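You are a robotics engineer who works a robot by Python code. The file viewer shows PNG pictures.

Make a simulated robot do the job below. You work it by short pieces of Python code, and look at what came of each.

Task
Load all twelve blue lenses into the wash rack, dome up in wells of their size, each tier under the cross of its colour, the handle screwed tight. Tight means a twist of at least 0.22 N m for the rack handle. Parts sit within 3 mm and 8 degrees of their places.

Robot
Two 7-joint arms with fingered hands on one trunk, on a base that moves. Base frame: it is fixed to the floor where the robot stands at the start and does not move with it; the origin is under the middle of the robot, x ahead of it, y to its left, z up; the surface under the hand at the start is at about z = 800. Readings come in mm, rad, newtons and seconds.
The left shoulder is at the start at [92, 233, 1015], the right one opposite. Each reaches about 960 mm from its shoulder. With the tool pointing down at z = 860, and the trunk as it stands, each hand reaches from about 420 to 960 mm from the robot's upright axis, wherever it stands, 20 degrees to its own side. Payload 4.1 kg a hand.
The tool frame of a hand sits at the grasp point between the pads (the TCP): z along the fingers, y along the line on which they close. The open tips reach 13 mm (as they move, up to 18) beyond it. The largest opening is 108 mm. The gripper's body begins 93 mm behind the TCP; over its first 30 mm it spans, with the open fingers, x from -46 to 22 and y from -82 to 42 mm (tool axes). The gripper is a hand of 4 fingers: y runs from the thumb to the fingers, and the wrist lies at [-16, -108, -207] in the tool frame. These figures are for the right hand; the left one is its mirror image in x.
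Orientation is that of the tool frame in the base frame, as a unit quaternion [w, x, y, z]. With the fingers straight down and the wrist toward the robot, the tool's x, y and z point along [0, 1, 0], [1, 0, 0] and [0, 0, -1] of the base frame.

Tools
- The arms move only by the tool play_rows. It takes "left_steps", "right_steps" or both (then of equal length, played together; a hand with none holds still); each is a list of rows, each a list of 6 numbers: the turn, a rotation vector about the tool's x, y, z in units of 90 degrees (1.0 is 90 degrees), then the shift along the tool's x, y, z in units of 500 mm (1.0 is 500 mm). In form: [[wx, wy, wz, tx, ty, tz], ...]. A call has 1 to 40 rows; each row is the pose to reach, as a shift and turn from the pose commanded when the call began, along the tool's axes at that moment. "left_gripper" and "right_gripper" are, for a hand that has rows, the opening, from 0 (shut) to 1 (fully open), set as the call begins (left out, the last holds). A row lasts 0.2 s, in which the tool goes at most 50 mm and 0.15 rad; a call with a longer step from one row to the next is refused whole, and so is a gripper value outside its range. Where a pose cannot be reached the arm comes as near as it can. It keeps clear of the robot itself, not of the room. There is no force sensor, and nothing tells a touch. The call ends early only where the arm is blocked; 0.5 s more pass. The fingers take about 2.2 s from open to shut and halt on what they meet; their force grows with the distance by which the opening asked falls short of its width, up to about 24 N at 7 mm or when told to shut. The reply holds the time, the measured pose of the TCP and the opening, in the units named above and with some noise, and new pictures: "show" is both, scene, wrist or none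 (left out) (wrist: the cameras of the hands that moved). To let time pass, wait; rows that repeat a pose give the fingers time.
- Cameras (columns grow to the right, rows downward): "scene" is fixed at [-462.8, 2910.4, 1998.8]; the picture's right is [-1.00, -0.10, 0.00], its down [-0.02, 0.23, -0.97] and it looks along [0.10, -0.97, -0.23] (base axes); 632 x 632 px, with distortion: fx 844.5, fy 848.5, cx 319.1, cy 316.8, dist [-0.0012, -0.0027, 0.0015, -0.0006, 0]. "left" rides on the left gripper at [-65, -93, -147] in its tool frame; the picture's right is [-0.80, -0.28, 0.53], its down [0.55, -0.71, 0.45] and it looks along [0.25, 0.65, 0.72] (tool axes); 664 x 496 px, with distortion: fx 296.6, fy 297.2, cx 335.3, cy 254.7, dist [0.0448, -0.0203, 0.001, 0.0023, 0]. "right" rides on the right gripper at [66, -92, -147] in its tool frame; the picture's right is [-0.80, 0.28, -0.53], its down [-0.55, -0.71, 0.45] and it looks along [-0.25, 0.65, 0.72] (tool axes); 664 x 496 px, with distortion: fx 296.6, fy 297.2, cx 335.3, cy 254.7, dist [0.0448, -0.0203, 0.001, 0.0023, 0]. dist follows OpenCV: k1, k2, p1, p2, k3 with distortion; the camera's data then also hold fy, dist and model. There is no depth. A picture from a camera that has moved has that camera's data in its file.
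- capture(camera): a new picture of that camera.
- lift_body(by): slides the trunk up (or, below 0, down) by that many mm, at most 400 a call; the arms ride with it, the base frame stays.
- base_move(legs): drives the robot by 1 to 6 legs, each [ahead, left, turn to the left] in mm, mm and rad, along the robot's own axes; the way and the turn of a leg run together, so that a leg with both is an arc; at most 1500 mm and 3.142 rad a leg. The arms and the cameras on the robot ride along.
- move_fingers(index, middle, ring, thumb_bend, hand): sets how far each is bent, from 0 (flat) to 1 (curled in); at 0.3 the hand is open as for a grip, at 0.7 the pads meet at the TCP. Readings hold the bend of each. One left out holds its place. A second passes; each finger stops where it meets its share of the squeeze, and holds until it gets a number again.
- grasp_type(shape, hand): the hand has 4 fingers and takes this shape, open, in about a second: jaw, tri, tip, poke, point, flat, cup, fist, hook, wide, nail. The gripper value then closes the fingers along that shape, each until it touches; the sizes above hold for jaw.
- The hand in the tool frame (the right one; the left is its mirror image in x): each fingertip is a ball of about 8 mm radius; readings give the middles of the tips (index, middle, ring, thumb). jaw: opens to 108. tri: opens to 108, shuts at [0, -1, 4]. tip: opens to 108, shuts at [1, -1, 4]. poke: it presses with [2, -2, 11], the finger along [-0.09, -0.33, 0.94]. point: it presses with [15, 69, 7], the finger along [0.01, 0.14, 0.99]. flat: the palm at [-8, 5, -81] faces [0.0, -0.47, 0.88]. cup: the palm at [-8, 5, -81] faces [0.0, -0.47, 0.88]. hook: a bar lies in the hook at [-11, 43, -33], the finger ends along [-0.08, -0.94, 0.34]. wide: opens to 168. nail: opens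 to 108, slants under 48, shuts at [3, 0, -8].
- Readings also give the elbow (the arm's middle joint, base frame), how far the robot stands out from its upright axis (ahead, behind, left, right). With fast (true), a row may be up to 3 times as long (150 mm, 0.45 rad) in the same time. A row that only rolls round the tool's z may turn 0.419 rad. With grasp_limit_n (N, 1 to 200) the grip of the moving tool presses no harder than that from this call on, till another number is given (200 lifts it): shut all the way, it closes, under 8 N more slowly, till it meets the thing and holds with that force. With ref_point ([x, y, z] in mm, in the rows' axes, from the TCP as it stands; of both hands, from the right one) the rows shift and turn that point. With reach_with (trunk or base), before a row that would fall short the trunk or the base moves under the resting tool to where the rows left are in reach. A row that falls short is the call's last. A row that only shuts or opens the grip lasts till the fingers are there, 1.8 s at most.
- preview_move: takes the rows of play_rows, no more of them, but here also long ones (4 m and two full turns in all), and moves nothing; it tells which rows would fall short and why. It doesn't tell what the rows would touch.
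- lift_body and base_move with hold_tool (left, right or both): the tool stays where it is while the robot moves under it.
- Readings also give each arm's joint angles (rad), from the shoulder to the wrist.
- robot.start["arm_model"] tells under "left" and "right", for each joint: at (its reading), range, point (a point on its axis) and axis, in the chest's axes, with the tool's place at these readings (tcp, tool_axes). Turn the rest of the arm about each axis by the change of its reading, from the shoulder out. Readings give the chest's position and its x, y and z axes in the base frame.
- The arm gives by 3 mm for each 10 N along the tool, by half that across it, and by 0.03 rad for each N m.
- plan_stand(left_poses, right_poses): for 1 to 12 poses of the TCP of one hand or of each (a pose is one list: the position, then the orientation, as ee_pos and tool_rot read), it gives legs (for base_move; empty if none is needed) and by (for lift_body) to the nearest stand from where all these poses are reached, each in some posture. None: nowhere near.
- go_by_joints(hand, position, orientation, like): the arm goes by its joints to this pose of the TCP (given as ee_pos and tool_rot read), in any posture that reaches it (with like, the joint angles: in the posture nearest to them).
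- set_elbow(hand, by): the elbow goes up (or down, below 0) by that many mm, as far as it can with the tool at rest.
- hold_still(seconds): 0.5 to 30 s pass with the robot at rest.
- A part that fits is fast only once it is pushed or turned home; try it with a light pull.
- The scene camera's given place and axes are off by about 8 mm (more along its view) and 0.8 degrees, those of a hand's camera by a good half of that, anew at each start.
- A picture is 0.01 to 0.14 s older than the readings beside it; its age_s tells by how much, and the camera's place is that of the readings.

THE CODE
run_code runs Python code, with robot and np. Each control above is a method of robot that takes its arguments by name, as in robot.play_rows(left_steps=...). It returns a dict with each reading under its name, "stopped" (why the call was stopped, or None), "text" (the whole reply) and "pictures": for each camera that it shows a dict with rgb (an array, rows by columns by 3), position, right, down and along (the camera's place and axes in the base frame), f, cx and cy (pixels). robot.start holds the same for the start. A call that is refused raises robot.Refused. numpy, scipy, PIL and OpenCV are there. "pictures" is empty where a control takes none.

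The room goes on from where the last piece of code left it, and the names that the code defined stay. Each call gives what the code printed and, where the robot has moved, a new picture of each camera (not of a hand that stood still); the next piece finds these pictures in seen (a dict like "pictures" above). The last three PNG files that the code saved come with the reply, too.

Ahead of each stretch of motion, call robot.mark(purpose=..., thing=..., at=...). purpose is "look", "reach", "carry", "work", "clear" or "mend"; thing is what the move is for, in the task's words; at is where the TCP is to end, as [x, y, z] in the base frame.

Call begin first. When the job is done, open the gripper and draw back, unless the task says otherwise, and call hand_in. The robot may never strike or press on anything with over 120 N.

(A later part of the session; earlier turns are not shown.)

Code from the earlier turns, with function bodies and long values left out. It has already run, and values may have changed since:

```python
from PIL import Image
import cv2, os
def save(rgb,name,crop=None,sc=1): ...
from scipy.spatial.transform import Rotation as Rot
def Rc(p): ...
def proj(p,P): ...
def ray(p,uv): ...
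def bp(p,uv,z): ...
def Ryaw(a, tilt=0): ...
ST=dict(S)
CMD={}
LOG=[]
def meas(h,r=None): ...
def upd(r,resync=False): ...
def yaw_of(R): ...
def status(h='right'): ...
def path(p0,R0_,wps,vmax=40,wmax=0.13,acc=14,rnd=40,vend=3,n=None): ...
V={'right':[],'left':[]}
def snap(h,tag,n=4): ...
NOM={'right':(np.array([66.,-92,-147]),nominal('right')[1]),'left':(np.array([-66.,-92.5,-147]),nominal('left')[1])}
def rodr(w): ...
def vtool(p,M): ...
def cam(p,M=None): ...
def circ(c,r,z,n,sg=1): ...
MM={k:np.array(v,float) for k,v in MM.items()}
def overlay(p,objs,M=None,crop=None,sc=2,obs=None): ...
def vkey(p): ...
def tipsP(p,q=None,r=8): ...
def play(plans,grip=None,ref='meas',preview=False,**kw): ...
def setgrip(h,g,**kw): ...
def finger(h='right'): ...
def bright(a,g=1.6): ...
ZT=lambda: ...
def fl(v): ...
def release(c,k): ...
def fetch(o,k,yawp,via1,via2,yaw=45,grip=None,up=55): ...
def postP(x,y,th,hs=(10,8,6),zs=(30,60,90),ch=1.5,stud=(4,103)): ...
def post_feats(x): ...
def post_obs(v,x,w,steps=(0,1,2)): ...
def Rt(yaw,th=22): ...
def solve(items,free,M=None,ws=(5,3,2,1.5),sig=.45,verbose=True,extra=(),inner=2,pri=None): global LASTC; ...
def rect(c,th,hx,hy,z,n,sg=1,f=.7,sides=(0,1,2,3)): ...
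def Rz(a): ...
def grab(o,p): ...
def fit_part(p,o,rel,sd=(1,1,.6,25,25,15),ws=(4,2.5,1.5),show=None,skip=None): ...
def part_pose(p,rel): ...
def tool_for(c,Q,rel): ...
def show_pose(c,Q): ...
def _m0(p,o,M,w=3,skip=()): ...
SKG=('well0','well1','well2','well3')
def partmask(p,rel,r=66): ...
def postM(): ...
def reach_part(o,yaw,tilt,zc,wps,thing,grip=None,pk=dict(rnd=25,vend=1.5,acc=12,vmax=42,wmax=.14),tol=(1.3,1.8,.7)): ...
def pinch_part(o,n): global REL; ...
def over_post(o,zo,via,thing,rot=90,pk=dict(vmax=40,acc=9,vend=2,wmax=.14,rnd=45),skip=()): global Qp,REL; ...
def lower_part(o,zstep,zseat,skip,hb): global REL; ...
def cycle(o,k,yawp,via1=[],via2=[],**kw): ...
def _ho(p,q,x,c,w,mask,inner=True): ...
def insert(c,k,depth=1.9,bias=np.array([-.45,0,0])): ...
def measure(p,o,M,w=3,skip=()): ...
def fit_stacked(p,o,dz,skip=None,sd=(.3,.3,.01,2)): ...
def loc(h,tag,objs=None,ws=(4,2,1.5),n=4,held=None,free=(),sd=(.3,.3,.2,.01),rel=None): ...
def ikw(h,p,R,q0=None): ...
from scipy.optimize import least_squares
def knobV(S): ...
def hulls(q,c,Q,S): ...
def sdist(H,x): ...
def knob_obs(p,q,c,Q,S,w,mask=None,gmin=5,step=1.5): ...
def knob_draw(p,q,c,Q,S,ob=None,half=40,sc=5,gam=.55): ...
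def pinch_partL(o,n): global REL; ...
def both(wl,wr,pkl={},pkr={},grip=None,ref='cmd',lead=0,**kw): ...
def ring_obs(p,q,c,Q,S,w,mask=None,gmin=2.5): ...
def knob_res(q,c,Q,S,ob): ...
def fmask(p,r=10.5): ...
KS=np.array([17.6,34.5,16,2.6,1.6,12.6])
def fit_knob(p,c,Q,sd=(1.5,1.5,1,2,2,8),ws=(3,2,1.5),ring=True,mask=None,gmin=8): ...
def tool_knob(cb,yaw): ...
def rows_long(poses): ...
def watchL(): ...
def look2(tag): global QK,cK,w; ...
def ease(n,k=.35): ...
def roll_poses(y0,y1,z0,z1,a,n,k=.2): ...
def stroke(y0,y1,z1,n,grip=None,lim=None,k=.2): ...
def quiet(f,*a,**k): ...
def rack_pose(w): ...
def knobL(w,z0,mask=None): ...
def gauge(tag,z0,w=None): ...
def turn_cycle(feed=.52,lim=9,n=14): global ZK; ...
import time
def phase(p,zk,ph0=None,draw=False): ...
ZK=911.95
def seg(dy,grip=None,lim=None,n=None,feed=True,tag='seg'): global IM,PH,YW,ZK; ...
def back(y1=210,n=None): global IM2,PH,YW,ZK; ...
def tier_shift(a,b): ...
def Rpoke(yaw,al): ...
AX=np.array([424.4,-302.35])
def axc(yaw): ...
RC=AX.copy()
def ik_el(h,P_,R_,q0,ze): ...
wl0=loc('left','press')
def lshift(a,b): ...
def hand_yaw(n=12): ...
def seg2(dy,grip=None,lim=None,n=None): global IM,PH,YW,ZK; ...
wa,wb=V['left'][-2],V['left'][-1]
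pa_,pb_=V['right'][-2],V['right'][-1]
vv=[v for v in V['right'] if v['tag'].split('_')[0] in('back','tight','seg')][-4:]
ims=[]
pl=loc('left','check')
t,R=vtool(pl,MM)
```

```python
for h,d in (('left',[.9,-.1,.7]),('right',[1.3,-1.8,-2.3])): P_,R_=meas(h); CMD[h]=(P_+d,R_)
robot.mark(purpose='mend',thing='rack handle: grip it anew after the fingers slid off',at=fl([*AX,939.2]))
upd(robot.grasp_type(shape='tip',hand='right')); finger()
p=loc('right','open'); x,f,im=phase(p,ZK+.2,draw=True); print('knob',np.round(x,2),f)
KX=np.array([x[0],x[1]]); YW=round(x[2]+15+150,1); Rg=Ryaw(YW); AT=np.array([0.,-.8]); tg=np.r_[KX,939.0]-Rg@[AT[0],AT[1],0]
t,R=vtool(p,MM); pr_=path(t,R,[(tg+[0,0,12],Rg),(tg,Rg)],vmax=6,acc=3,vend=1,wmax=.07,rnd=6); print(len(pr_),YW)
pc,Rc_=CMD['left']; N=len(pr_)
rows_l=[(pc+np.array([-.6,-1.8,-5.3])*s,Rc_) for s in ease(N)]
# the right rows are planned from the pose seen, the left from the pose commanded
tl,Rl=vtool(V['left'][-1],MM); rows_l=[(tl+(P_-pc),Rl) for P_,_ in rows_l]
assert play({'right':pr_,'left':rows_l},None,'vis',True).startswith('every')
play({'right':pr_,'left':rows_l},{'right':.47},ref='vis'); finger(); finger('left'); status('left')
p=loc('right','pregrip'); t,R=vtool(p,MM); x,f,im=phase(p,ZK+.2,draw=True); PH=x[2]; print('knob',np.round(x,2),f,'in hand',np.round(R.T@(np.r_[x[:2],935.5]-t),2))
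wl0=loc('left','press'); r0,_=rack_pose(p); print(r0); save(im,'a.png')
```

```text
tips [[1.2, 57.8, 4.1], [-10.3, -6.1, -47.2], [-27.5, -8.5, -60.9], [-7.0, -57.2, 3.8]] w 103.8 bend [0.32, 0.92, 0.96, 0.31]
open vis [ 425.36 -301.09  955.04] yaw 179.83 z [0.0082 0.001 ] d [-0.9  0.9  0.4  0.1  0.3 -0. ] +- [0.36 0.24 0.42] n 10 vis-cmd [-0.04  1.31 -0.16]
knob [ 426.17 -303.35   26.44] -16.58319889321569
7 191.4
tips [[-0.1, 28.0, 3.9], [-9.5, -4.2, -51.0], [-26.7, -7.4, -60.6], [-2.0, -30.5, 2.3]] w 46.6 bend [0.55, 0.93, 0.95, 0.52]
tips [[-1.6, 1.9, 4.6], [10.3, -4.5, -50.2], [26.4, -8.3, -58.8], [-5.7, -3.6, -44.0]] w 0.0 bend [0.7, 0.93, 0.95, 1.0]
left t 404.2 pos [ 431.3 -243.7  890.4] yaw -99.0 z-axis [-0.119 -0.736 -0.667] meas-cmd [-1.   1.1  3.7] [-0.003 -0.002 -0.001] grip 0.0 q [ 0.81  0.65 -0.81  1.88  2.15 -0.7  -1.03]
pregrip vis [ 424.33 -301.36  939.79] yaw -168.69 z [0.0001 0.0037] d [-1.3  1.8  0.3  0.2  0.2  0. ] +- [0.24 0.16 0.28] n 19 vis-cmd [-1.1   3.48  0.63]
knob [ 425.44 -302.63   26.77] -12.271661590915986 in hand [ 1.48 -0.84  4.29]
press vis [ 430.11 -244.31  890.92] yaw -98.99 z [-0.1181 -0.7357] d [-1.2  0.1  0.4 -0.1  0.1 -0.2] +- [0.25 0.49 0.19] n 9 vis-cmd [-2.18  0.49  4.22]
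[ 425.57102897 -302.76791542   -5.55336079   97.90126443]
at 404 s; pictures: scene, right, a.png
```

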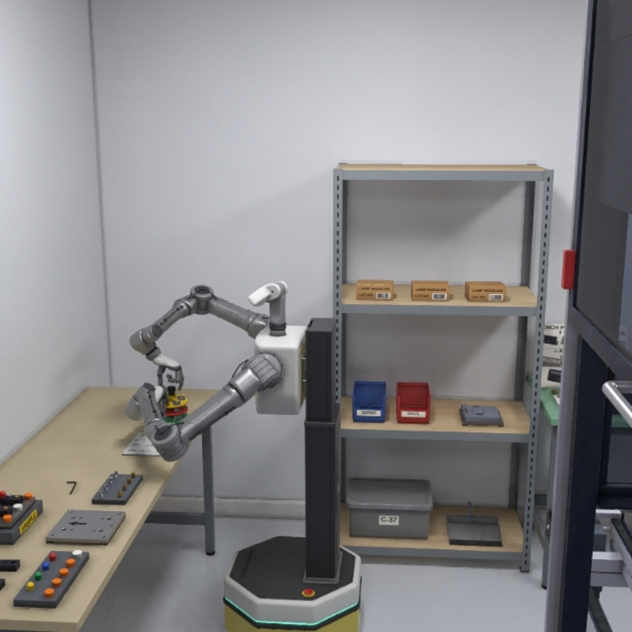

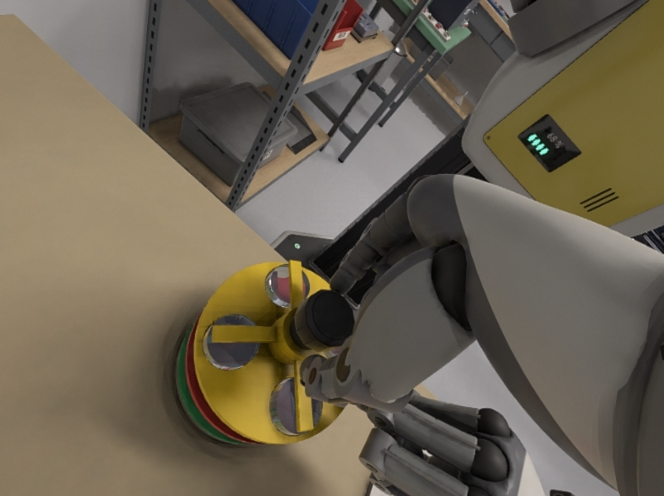

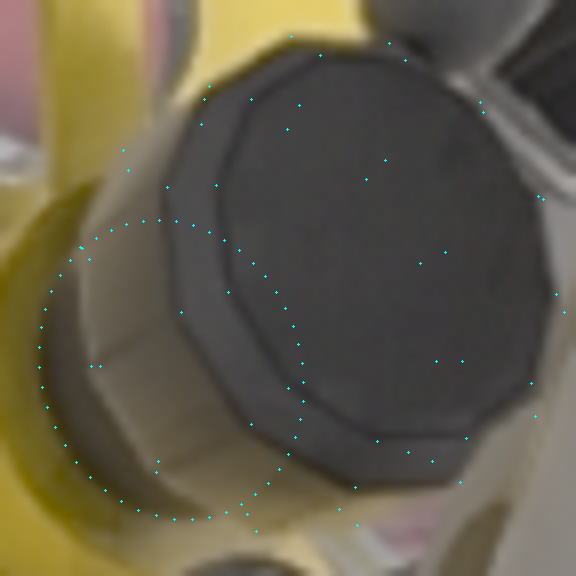

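```python
def camrot(pa,pb,verbose=False):
    """turn of the hand about the vertical from picture a to b, from the room and the rack"""
    qa=cam(pa); ga,gb=[cv2.cvtColor(v['rgb'],cv2.COLOR_RGB2GRAY) for v in (pa,pb)]
    m=np.zeros_like(ga); m[8:235,8:656]=255; cv2.fillPoly(m,[np.array([[664,140],[440,160],[395,175],[315,255],[315,496],[664,496]],np.int32)],0)
    m[235:460,165:292]=255
    f0=cv2.goodFeaturesToTrack(ga,400,.01,5,mask=m); f1,st,_=cv2.calcOpticalFlowPyrLK(ga,gb,f0,None,winSize=(11,11),maxLevel=2,criteria=(3,50,1e-3))
    f0=f0[st[:,0]>0,0].astype(float); f1=f1[st[:,0]>0,0].astype(float); d=ray(qa,f0); d/=np.linalg.norm(d,axis=1,keepdims=True); o=qa['position']
    Pr=bp(qa,f0,890.); rack=np.linalg.norm(Pr[:,:2]-AX,axis=1)<66
    P=o+d*np.clip(np.where(d[:,2]<-.05,(300-o[2])/np.minimum(d[:,2],-.05),2000),600,2000)[:,None]; P[rack]=Pr[rack]; t0=vtool(pa,MM)[0]
    def f(x):
        Rr=rodr(np.radians(x[3:6])); q=dict(qa); q['position']=t0+Rr@(o-t0)+x[:3]
        for k in ('right','down','along'): q[k]=Rr@qa[k]
        Pm=P.copy(); Pm[rack]=(P[rack]-[*AX,0])@Rz(x[6]).T+[*AX,0]
        return np.r_[(proj(q,Pm)-proj(qa,P)-(f1-f0)).ravel(),x[:3]*.05]
    s=least_squares(f,np.zeros(7),loss='cauchy',f_scale=.15); C=np.linalg.inv(s.jac.T@s.jac)*.15**2
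    print('   hand shift',np.round(s.x[:3],2),'turn deg',np.round(s.x[3:6],3),'+-%.3f'%np.sqrt(C[5,5]),'rack turn %.2f'%s.x[6],'n',len(P),rack.sum(),'med %.2f'%np.median(abs(s.fun))); return s.x
def roll(dy,n,a=(.3,-.8)):
    global YW
    pc,Rc_=CMD['right']; c0=pc+Rc_@[a[0],a[1],0]
    r=play({'right':[(c0-Rz(-dy*s)@Rc_@[a[0],a[1],0],Rz(-dy*s)@Rc_) for s in ease(n,.3)]},ref='cmd'); YW-=dy; return r
def after(dy,tag='tight'):
    global PH,IM,RA
    p=loc('right',tag); t,R=vtool(p,MM); finger(); x,f,IM=phase(p,ZK+.2,draw=True); adv=(PH-x[2]+8)%30-8; rr,_=rack_pose(p)
    print('>> yaw %.2f (cmd %.2f) | phase %.1f, handle turned %.1f of %.1f (score %.1f) | rack %.2f turned %.2f | in hand'%(yaw_of(R)%360,yaw_of(CMD['right'][1])%360,x[2],adv,dy,f,rr[2],RA-rr[2]),np.round(R.T@(np.r_[x[:2],935.5]-t),1)); PH=x[2]; RA=rr[2]; return p,adv
RA=r0[2]; pc,Rc_=CMD['right']
robot.mark(purpose='work',thing='rack handle: tighten it',at=fl(pc))
play({'right':[(pc+Rc_@[1.2,0,0],Rc_)]},ref='cmd')
setgrip('right',0,grasp_limit_n=20); pA,_=after(0,'closed')
r=roll(12,3); pB,adv=after(12)
time.sleep(1.0); pB2=snap('right','later_%d'%len(V['right']),4); MM[vkey(pB2)]=MM[vkey(pB)].copy(); camrot(pB,pB2); print(r['time_s'],robot.capture(camera='right').get('time_s'))
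save(IM,'a.png')
```

```text
closed vis [ 424.9  -302.23  939.34] yaw -168.75 z [0.0001 0.0034] d [-0.6  1.6 -0.1 -0.  -0.  -0.3] +- [0.24 0.17 0.3 ] n 18 vis-cmd [-0.76  3.78  0.18]
tips [[0.4, 22.1, 3.7], [-9.5, -4.2, -53.0], [-27.7, -6.3, -62.4], [-1.2, -24.2, 2.5]] w 32.1 bend [0.59, 0.94, 0.96, 0.58]
>> yaw 191.25 (cmd 191.41) | phase 25.7, handle turned 1.1 of 0.0 (score -7.7) | rack -5.45 turned -0.11 | in hand [ 0.5 -0.6  3.8]
tight vis [ 424.67 -302.16  939.41] yaw 179.70 z [-0.0031  0.0001] d [-1.   0.8  0.3 -0.2  0.3 -0.1] +- [0.3  0.2  0.29] n 19 vis-cmd [-1.04  3.68  0.25]
tips [[3.1, 19.0, 4.5], [-8.8, -3.0, -62.7], [-27.2, -4.7, -70.5], [-1.1, -21.8, 1.7]] w 29.8 bend [0.62, 1.0, 1.0, 0.58]
>> yaw 179.70 (cmd 179.41) | phase 22.8, handle turned 2.9 of 12.0 (score -8.5) | rack -6.42 turned 0.97 | in hand [ 0.9 -1.5  3.9]
   hand shift [-0.01  0.01 -0.01] turn deg [-0.001 -0.     0.   ] +-0.003 rack turn -0.01 n 217 27 med 0.02
407.3 None
at 407 s; pictures: scene, right, a.png
```

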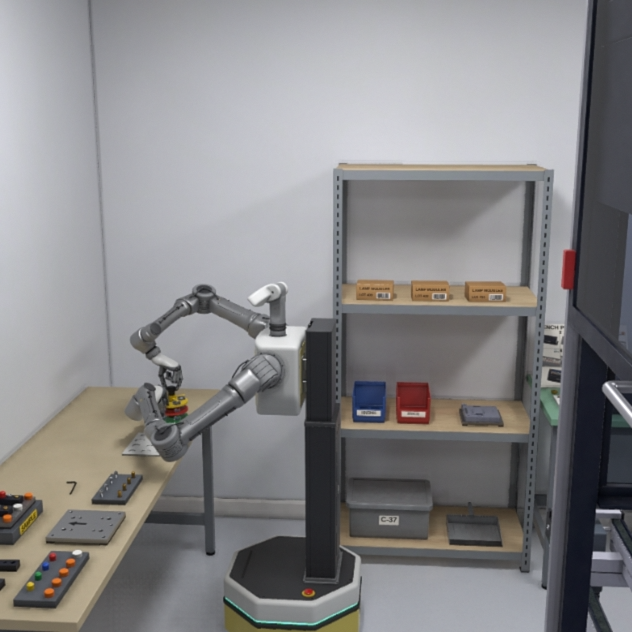

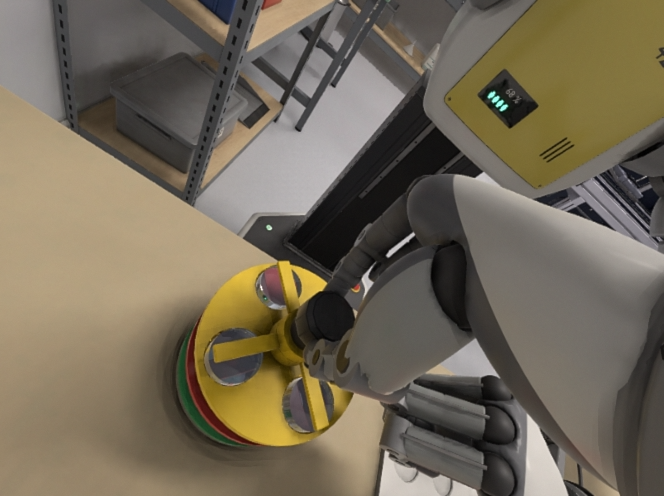

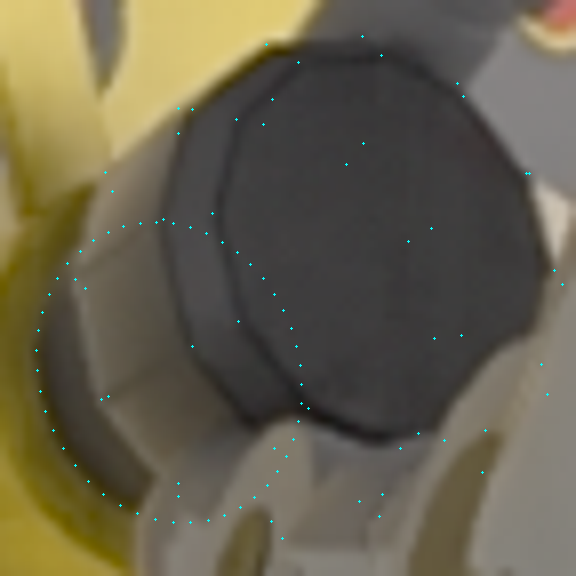

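```python
r=roll(10,3); pC,adv=after(10); status('left'); finger('left')
w=watchL(); print(lshift(wl0,w)); save(IM,'a.png')
```

```text
STOPPED: stopped in row 3 (right hand): the arm was blocked; the commanded pose is now the measured one
tight vis [ 427.64 -304.26  955.36] yaw 169.57 z [-0.0017 -0.0052] d [-0.3  0.1  0.2 -0.   0.1 -0. ] +- [0.2  0.28 0.31] n 13 vis-cmd [-1.56 -0.06 -0.44]
tips [[3.0, 3.5, -0.4], [-9.0, -2.4, -63.2], [-27.2, -4.7, -70.5], [2.2, -6.1, -1.4]] w 25.8 bend [0.72, 1.0, 1.0, 0.67]
>> yaw 169.57 (cmd 169.54) | phase 16.1, handle turned 6.6 of 10.0 (score -3.7) | rack -6.50 turned 0.08 | in hand [-0.1  4.4 19.9]
left t 408.9 pos [ 434.7 -237.8  892.3] yaw -98.8 z-axis [-0.12  -0.735 -0.668] meas-cmd [2.4 7.  5.6] [-0.001  0.    -0.   ] grip 0.0 q [ 0.81  0.66 -0.8   1.88  2.16 -0.7  -1.02]
tips [[-3.4, -2.8, 2.7], [10.3, -4.5, -50.2], [26.4, -8.3, -58.8], [-5.7, -3.6, -44.0]] w 0.0 bend [0.72, 0.93, 0.95, 1.0]
[[-4.4, -3.1], [-1.8, -4.5], [-3.4, -1.1]]
at 409 s; pictures: scene, right, left, a.png
```

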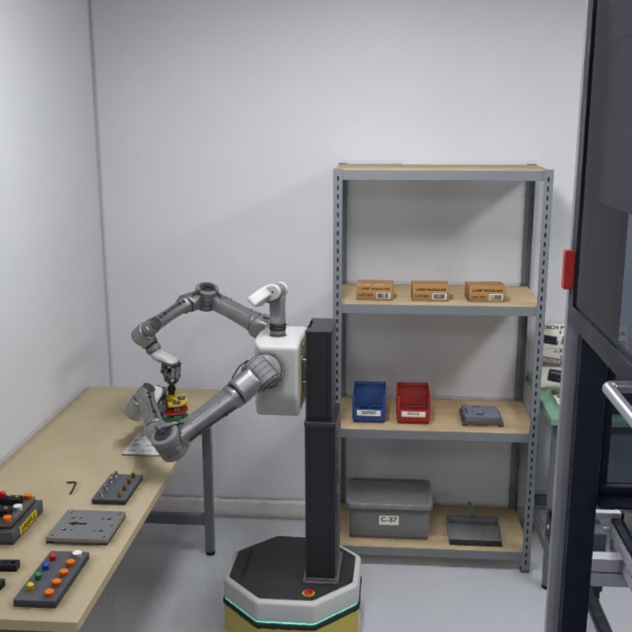

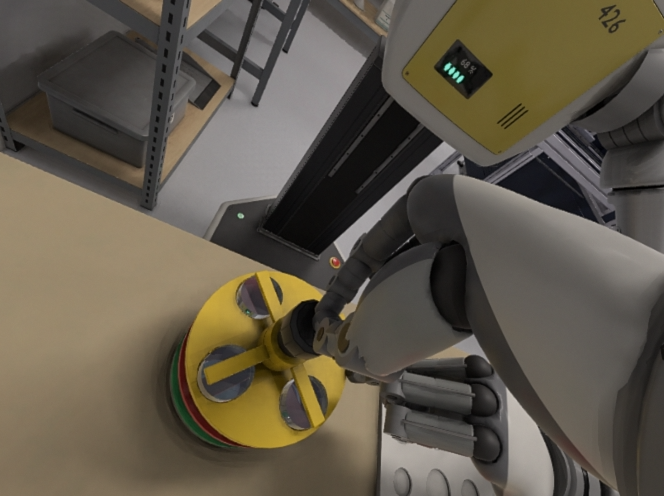

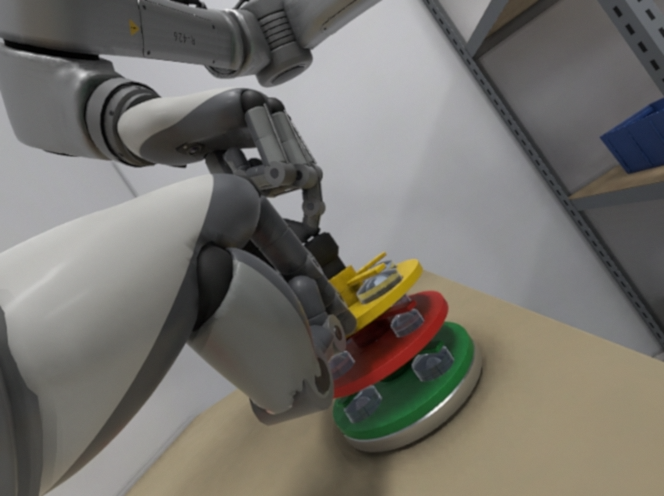

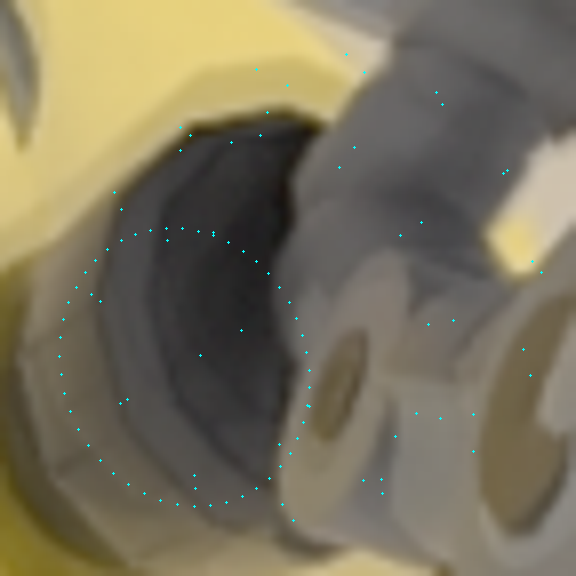

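```python
print(LOG[-1]['text'][:1500])
print(robot.preview_move(left_steps=[[0.]*6],right_steps=[[0.]*6])['text'])
pn=snap('right','now_%d'%len(V['right']),5); wn=snap('left','now_%d'%len(V['left']),5)
save(bright(cv2.resize(pn['rgb'][220:496,150:560],None,fx=3.4,fy=3.4,interpolation=cv2.INTER_CUBIC),1.4),'a.png')
save(bright(cv2.resize(wn['rgb'][60:470,150:510],None,fx=3.4,fy=3.4,interpolation=cv2.INTER_CUBIC),1.3),'b.png')
save(bright(cv2.resize(pB['rgb'][220:496,150:560],None,fx=3.4,fy=3.4,interpolation=cv2.INTER_CUBIC),1.4),'c.png')
```

```text
time_s: 408.9
left_ee_pos: [434.7, -237.8, 892.3]
left_tool_rot: [0.406, 0.91, -0.071, -0.034]
left_grip_width: 0.0
left_shape: poke
left_bend: [0.72, 0.93, 0.95, 1.0]
left_fingertips: [[-3.4, -2.8, 2.7], [10.3, -4.5, -50.2], [26.4, -8.3, -58.8], [-5.7, -3.6, -44.0]]
left_joint angles: [0.806, 0.665, -0.796, 1.883, 2.162, -0.703, -1.019]
left_elbow: [280.5, 259.0, 934.3]
right_ee_pos: [429.2, -304.2, 955.8]
right_tool_rot: [-0.003, -0.64, 0.769, -0.002]
right_grip_width: 25.8
right_shape: tip
right_bend: [0.72, 1.0, 1.0, 0.67]
right_fingertips: [[3.0, 3.5, -0.4], [-9.0, -2.4, -63.2], [-27.2, -4.7, -70.5], [2.2, -6.1, -1.4]]
right_joint angles: [1.778, 0.92, -1.609, 1.768, 2.494, -1.543, -1.909]
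right_elbow: [321.9, -558.7, 1266.5]
right joints allow a turn about the tool's z of: [1.745, -1.745]
trunk travel left (down, up): [-627.0, 313.0]
robot x, y, heading: [-87.1, -154.0, -0.009]
stands out: [689.0, 289.0, 497.0, 475.0]
chest position: [-82.2, -153.2, 1119.7]
chest axes: [[1.0, -0.0083, -0.005], [0.0083, 1.0, -0.0012], [0.005, 0.0012, 1.0]]
stopped in row 3 (right hand): the arm was blocked; the commanded pose is now the measured one
every row is in reach
left fingertips at the last pose, as now bent (base frame): [[429.0, -239.0, 886.0], [448.0, -202.0, 922.0], [466.0, -196.0, 924.0], [432.0, -205.0, 917.0]]
right fingertips at the last pose, as now bent (base frame): [[422.0, -308.0, 952.0], [430.0, -296.0, 1015.0], [436.0, -279.0, 1023.0], [430.0, -307.0, 953.0]]
at 409 s; pictures: scene, a.png, b.png, c.png
```

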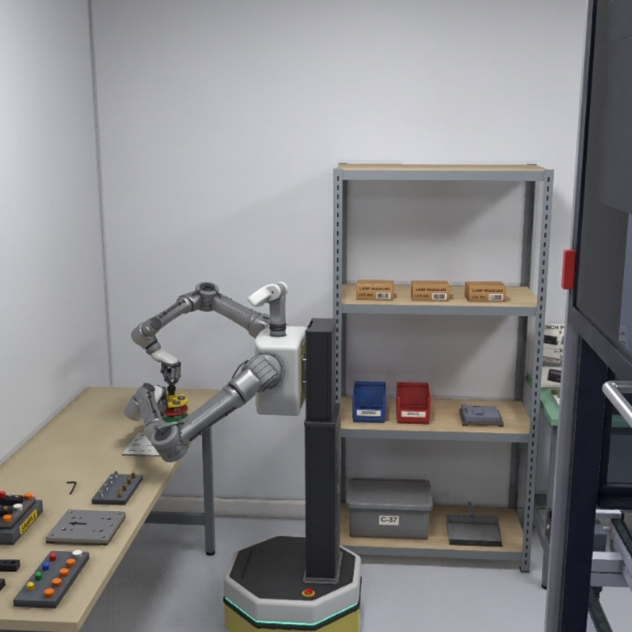

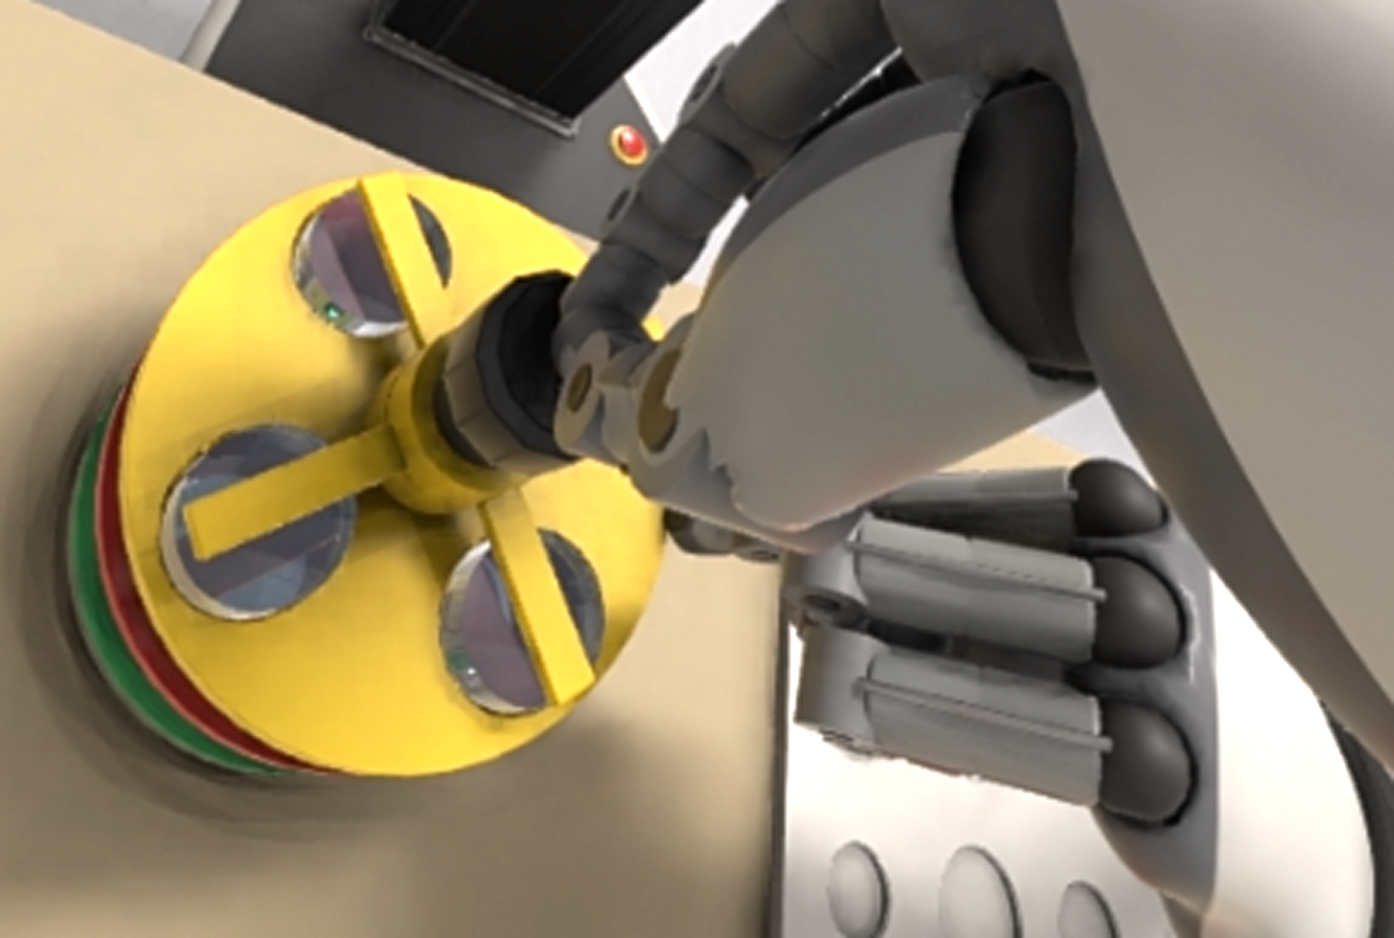

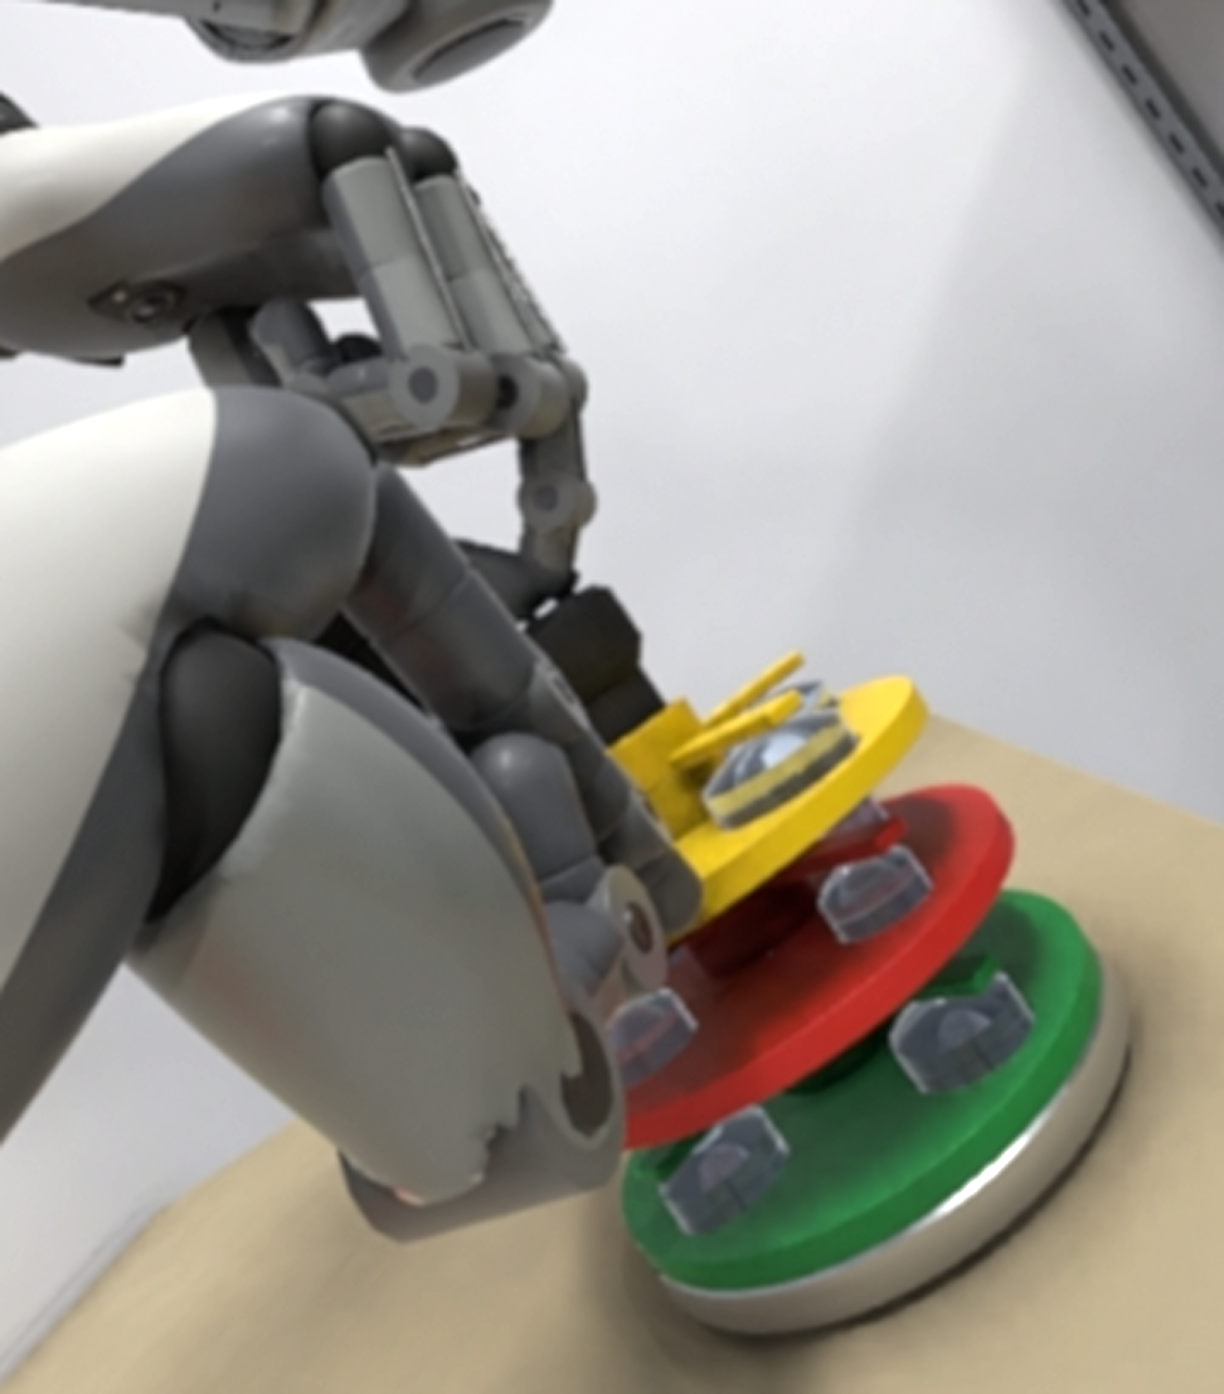

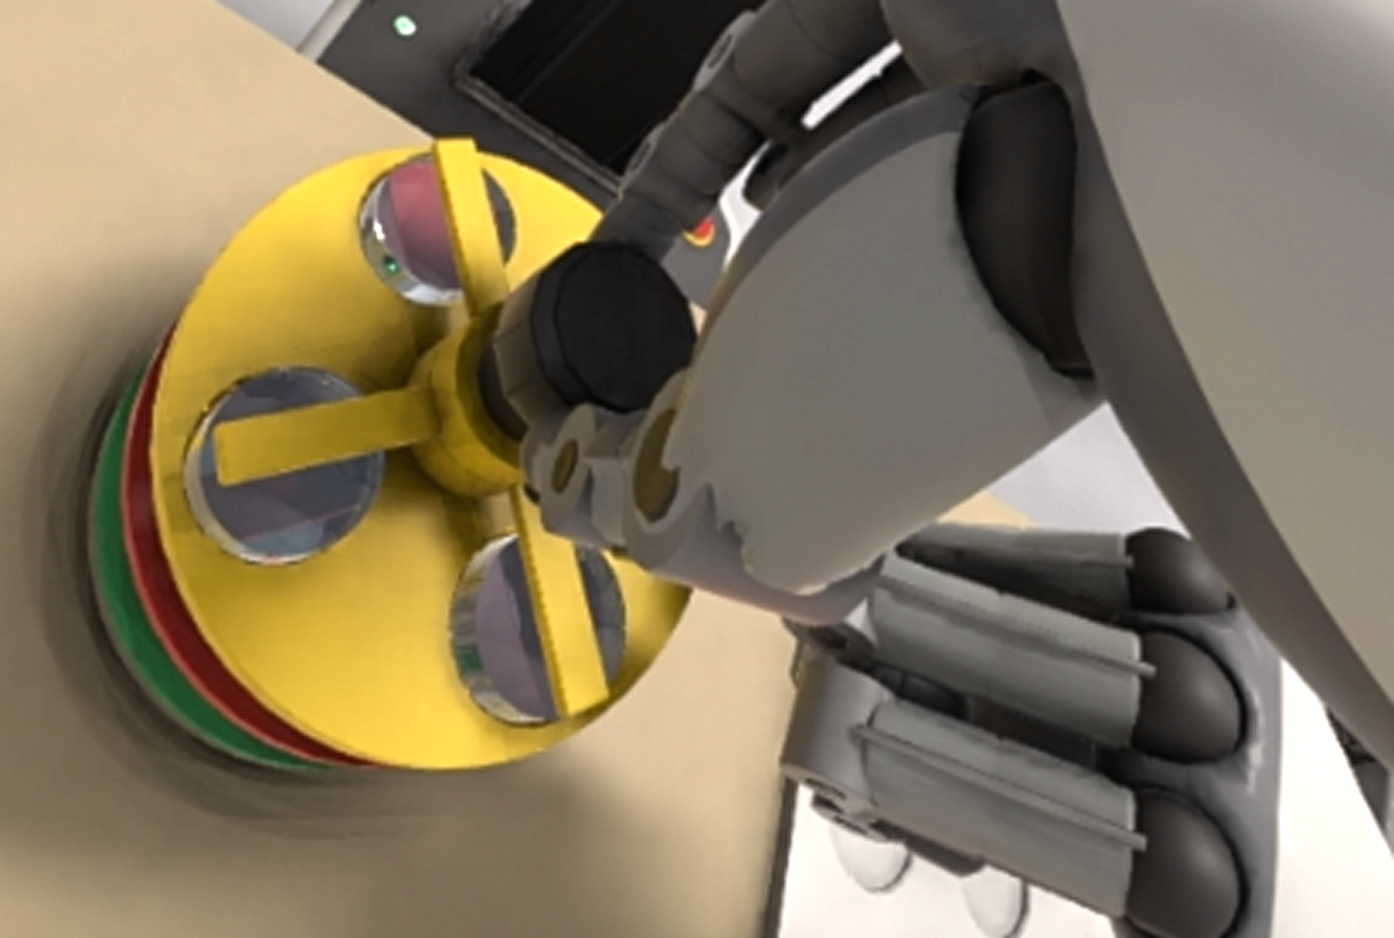

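```python
i0=[i for i,v in enumerate(V['right']) if v['tag'].startswith('overstud')][0]
allv=[(i,v) for i,v in enumerate(V['right']) if i>=i0]
for i,v in allv:
    t,R=vtool(v,MM); 
    if yaw_of(R)%360>110: print(v['tag'],'%.2f'%(yaw_of(R)%360),end=' | ')
xk_,f,im=None,None,None
MM['tier_y']=np.array([425.3,-302.6,-5,78.1]); AX=np.array([425.3,-302.6])
pn=loc('right','now'); x,f,im=phase(pn,ZK+.2,draw=True); print(np.round(x,2),f,rack_pose(pn)); save(im,'a.png')
```

```text
overstud_119 210.00 | onstud_120 209.98 | press_121 210.00 | back1_123 209.77 | back_125 209.89 | back_127 209.92 | back_129 210.20 | back_131 210.17 | back_133 210.28 | back_135 210.14 | back_137 210.28 | seg_138 140.12 | back_141 210.21 | seg_142 172.84 | seg_143 135.26 | back_146 194.92 | seg_147 175.27 | seg_148 155.51 | seg_149 140.18 | seg_150 125.28 | back_151 209.97 | tight_152 190.18 | tight_153 179.79 | open_154 179.83 | pregrip_155 191.31 | closed_156 191.25 | tight_157 179.70 | later_158 179.70 | tight_159 169.57 | now_160 169.56 | now vis [ 427.61 -304.55  955.23] yaw 169.56 z [-0.0015 -0.0049] d [-0.1  0.   0.2 -0.   0.   0. ] +- [0.32 0.32 0.34] n 8 vis-cmd [-1.59 -0.35 -0.57]
[ 425.73 -301.24   13.  ] -3.276268812715587 (array([ 423.27046956, -301.23954757,   -5.06904051,   97.90007734]), 10)
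at 409 s; pictures: a.png
```

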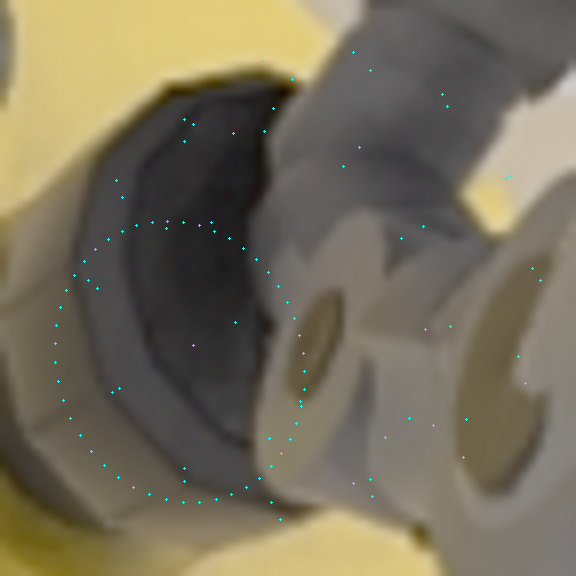

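```python
def camtool(p):
    tn,Rn=NOM[p['hand']]; R2=Rot.from_matrix(Rc(p).T).as_matrix()@Rn.T; return p['position']-R2@tn,R2
for v in (pn,wn,pC): print(v['tag'],np.round(camtool(v)[0],1),np.round(v['tool'][0],1))
def find_rack(views,x0,ws=(10,7,4,2.5,1.5)):
    MM['tier_y']=np.array([x0[0],x0[1],x0[2],78.1]); mu=MM['tier_y'].copy()
    ob=solve([(v,'tier_y',SKG+('sq','hub','nowell','rimb')) for v in views],['tier_y'],ws=ws,verbose=0,pri={'tier_y':(mu,(6,6,.01,.05))}); print('tier',np.round(MM['tier_y'],2),LASTC[0]['tier_y'].round(2),LASTC[1:]); return ob
for v in (pn,wn): v['tool0']=camtool(v); MM[vkey(v)]=np.zeros(6)
ob=find_rack([pn],(425,-307,-6)); ob=find_rack([pn,wn],MM['tier_y'])
c_=MM['tier_y'][:2]; C=[circ(c_,63.5,z_,120)[0] for z_ in (884.7,851.75,818.8)]+[circ(c_,17.6,ZK+32,24)[0]]
save(np.hstack([bright(overlay(pn,C,crop=(160,255,360,460),sc=3.7),1.2),bright(overlay(wn,C,crop=(290,225,490,430),sc=3.7),1.2)]),'a.png')
```

```text
now_161 [ 425.4 -305.2  953.9] [ 429.2 -304.2  955.8]
now_51 [ 430.1 -240.9  890.5] [ 434.7 -237.8  892.3]
tight_159 [ 426.  -304.6  954.2] [ 429.2 -304.2  955.8]
tier [ 428.4  -309.31   -6.     78.08] [0.13 0.15 0.01 0.05] (24, np.float64(0.29070060086287813))
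tier [ 428.41 -309.31   -6.     78.07] [0.13 0.16 0.01 0.05] (28, np.float64(0.3420512703834972))
at 409 s; pictures: a.png
```

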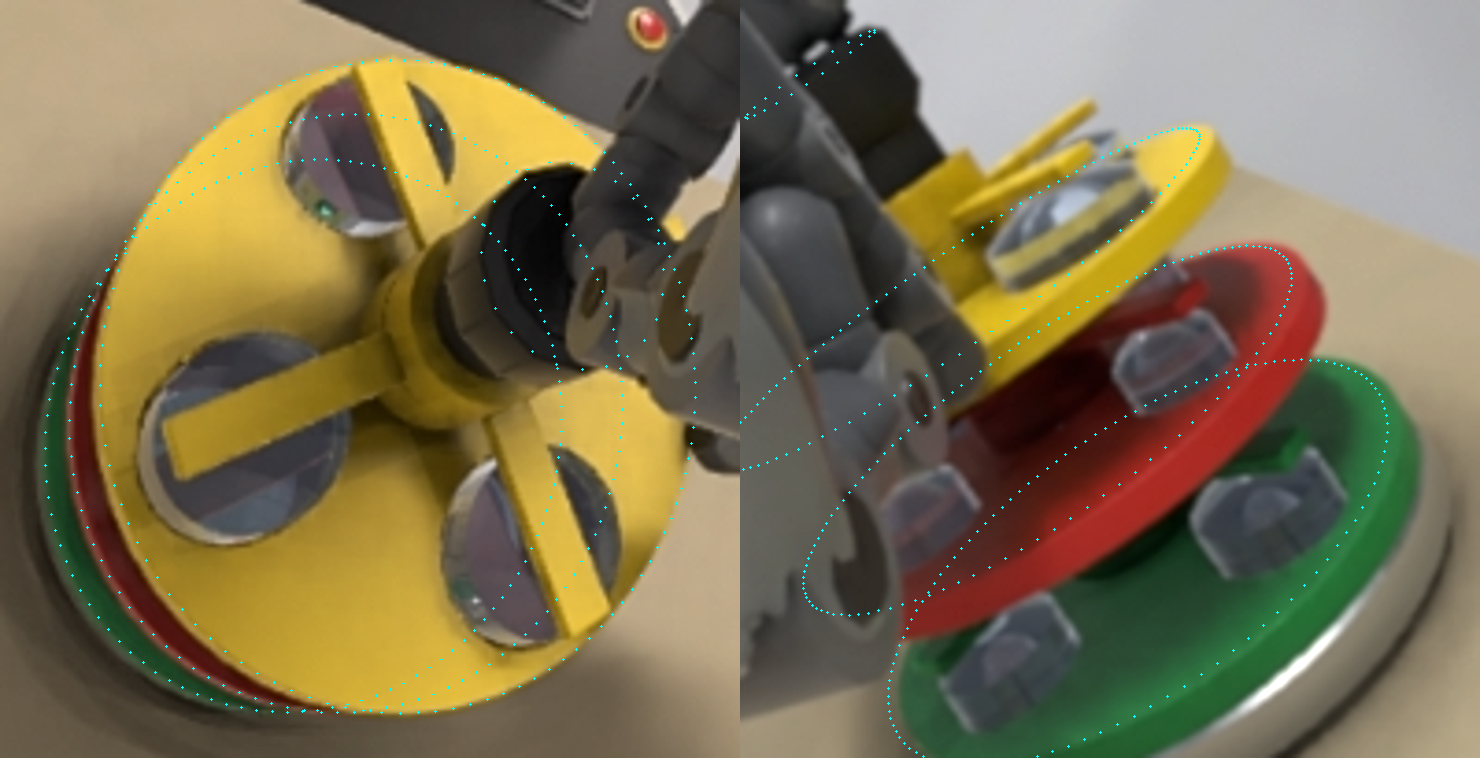

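```python
T={v['tag']:v for v in V['right']}
def camrot2(pa,pb):
    qa=cam(pa); ga,gb=[cv2.cvtColor(v['rgb'],cv2.COLOR_RGB2GRAY) for v in (pa,pb)]; ga,gb=[cv2.normalize(g,None,0,255,cv2.NORM_MINMAX) for g in (ga,gb)]
    m=np.zeros_like(ga); m[8:255,8:656]=255; cv2.fillPoly(m,[np.array([[664,240],[560,200],[440,160],[395,175],[315,245],[315,496],[664,496]],np.int32)],0)
    f0=cv2.goodFeaturesToTrack(ga,500,.01,5,mask=m); f1,st,_=cv2.calcOpticalFlowPyrLK(ga,gb,f0,None,winSize=(11,11),maxLevel=2,criteria=(3,50,1e-3))
    f0=f0[st[:,0]>0,0].astype(float); f1=f1[st[:,0]>0,0].astype(float); d=ray(qa,f0); d/=np.linalg.norm(d,axis=1,keepdims=True); o=qa['position']
    P=o+d*1200; t0=vtool(pa,MM)[0]; dt=vtool(pb,MM)[0]-t0
    def f(x):
        Rr=rodr(np.radians(x[3:6])); q=dict(qa); q['position']=t0+Rr@(o-t0)+x[:3]
        for k in ('right','down','along'): q[k]=Rr@qa[k]
        return np.r_[(proj(q,P)-proj(qa,P)-(f1-f0)).ravel(),(x[:3]-dt)*1.5]
    s=least_squares(f,np.r_[dt,0,0,0],loss='cauchy',f_scale=.2)
    print(pa['tag'],'->',pb['tag'],'shift',np.round(s.x[:3],1),'turn',np.round(s.x[3:6],2),'read %.2f'%(yaw_of(vtool(pb,MM)[1])-yaw_of(vtool(pa,MM)[1])),'n',len(P),'med %.2f'%np.median(abs(s.fun))); return s.x
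for k in ('onstud_120','press_121','back1_123','back_125','back_127','back_129','back_131','back_133','back_135','back_137','back_141','back_151'): camrot2(T['overstud_119'],T[k])
camrot2(T['seg_138'],T['seg_149']); camrot2(T['pregrip_155'],T['closed_156']); camrot2(T['tight_153'],T['open_154']); camrot2(T['open_154'],T['tight_157'])
```

```text
overstud_119 -> onstud_120 shift [ 8.6 -6.3 -6.4] turn [ 0.22  0.28 -0.45] read -0.02 n 337 med 0.29
overstud_119 -> press_121 shift [ 5.5  0.7 -7.6] turn [ 0.11  0.23 -0.08] read 0.00 n 337 med 0.38
overstud_119 -> back1_123 shift [ 7.5  0.6 -7.7] turn [ 0.39  0.36 -0.27] read -0.23 n 337 med 0.42
overstud_119 -> back_125 shift [ 7.8  0.5 -9. ] turn [ 0.16  0.38 -0.2 ] read -0.11 n 337 med 0.46
overstud_119 -> back_127 shift [ 14.3 -11.8  -8.7] turn [ 0.45  0.31 -0.87] read -0.08 n 334 med 0.36
overstud_119 -> back_129 shift [ 15.2 -12.7  -8.9] turn [ 0.62  0.37 -0.61] read 0.20 n 333 med 0.38
overstud_119 -> back_131 shift [ 13.  -13.5  -9.9] turn [ 0.77  0.32 -0.59] read 0.17 n 333 med 0.44
overstud_119 -> back_133 shift [  8.9  -0.6 -10.7] turn [ 0.27  0.33 -0.08] read 0.28 n 333 med 0.50
overstud_119 -> back_135 shift [ 16.1 -16.6 -11.5] turn [ 0.4   0.39 -0.87] read 0.14 n 332 med 0.55
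overstud_119 -> back_137 shift [ 16.9 -17.6 -11.9] turn [ 0.56  0.51 -0.78] read 0.28 n 333 med 0.56
overstud_119 -> back_141 shift [  9.7   0.3 -13. ] turn [0.47 0.1  0.13] read 0.21 n 331 med 0.63
overstud_119 -> back_151 shift [ 17.  -17.1 -12.8] turn [ 0.68  0.2  -1.07] read -0.03 n 335 med 0.57
seg_138 -> seg_149 shift [-0.9 -1.8  0.8] turn [ 0.15  0.04 -0.07] read 0.06 n 354 med 0.30
pregrip_155 -> closed_156 shift [ 0.1  0.7 -0.4] turn [-0.03  0.02  0.07] read -0.07 n 247 med 0.09
tight_153 -> open_154 shift [ 1.6 -2.4 -2.8] turn [-0.02  0.15 -0.01] read 0.03 n 248 med 0.25
open_154 -> tight_157 shift [ -2.7  -1.1 -15.6] turn [ 0.01  0.45 -0.08] read -0.12 n 243 med 1.83
at 409 s; pictures: none, as the robot has not moved
```

```python
from scipy.sparse import lil_matrix
tags=['overstud_119','press_121','back1_123','back_125','back_127','back_129','back_131','back_133','back_135','back_137','back_141','back_151','back_146','tight_152','pregrip_155','closed_156','tight_153','open_154','tight_157','seg_147','seg_142','now_161','seg_148','seg_138','seg_149','seg_143','seg_150']
T={v['tag']:v for v in V['right']}; VS=[T[k] for k in tags]
sift=cv2.SIFT_create(contrastThreshold=.015); FE=[]
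m=np.full((496,664),255,np.uint8); cv2.fillPoly(m,[np.array([[664,250],[560,205],[450,162],[400,170],[315,240],[150,240],[150,496],[664,496]],np.int32)],0)
for v in VS:
    g=cv2.cvtColor(v['rgb'],cv2.COLOR_RGB2GRAY); g=np.clip(255*(g/np.percentile(g,99.))**.7,0,255).astype(np.uint8); kp,de=sift.detectAndCompute(g,m); FE.append((np.array([k.pt for k in kp])-.25,de))
QS=[cam(v) for v in VS]; YS=np.array([yaw_of(vtool(v,MM)[1])%360 for v in VS]); print([len(f[0]) for f in FE])
par={}
def find(a):
    while par.setdefault(a,a)!=a: par[a]=par[par[a]]; a=par[a]
    return a
bf=cv2.BFMatcher()
for i in range(len(VS)):
    for j in range(i+1,len(VS)):
        if abs(YS[i]-YS[j])>26: continue
        ms=[a for a,b in bf.knnMatch(FE[i][1],FE[j][1],k=2) if a.distance<.7*b.distance]
        if not ms: continue
        a=np.array([m_.queryIdx for m_ in ms]); b=np.array([m_.trainIdx for m_ in ms]); d=ray(QS[i],FE[i][0][a]); d/=np.linalg.norm(d,axis=1,keepdims=True)
        e=np.min([np.linalg.norm(proj(QS[j],QS[i]['position']+d/iv)-FE[j][0][b],axis=1) for iv in np.linspace(1/8000,1/350,30)],0)
        for x_,y_ in zip(a[e<4],b[e<4]): par[find((i,x_))]=find((j,y_))
tr={}
for k in list(par): tr.setdefault(find(k),[]).append(k)
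TR=[]
for t_ in tr.values():
    vi=[a for a,_ in t_]
    if len(set(vi))!=len(vi) or len(vi)<3 or np.ptp(YS[vi])<9: continue
    A=np.zeros((3,3)); b=np.zeros(3)
    for a,k in t_:
        d=ray(QS[a],FE[a][0][k][None])[0]; d/=np.linalg.norm(d); Pm=np.eye(3)-np.outer(d,d); A+=Pm; b+=Pm@QS[a]['position']
    X=np.linalg.solve(A,b); a0,k0=t_[0]; d0=ray(QS[a0],FE[a0][0][k0][None])[0]; d0/=np.linalg.norm(d0); dep=(X-QS[a0]['position'])@d0
    if not 300<dep<1e4: dep=3000 if dep<0 or dep>=1e4 else None
    if dep is None: continue
    X=QS[a0]['position']+d0*dep
    if -450<X[0]<450 and -700<X[1]<400 and X[2]>650: continue
    TR.append((t_,a0,FE[a0][0][k0],dep))
print(len(TR),np.bincount([a for t_ in TR for a,_ in t_[0]]))
```

```text
[769, 789, 790, 830, 833, 827, 821, 832, 813, 835, 827, 833, 764, 716, 722, 711, 704, 690, 663, 754, 704, 657, 761, 677, 684, 667, 606]
496 [129 146 128 134 151 132 128 128 123 126 126 137 217 227 223 209 136 138 138 137 122 112 106  79  76  72  57]
at 409 s; pictures: none, as the robot has not moved
```

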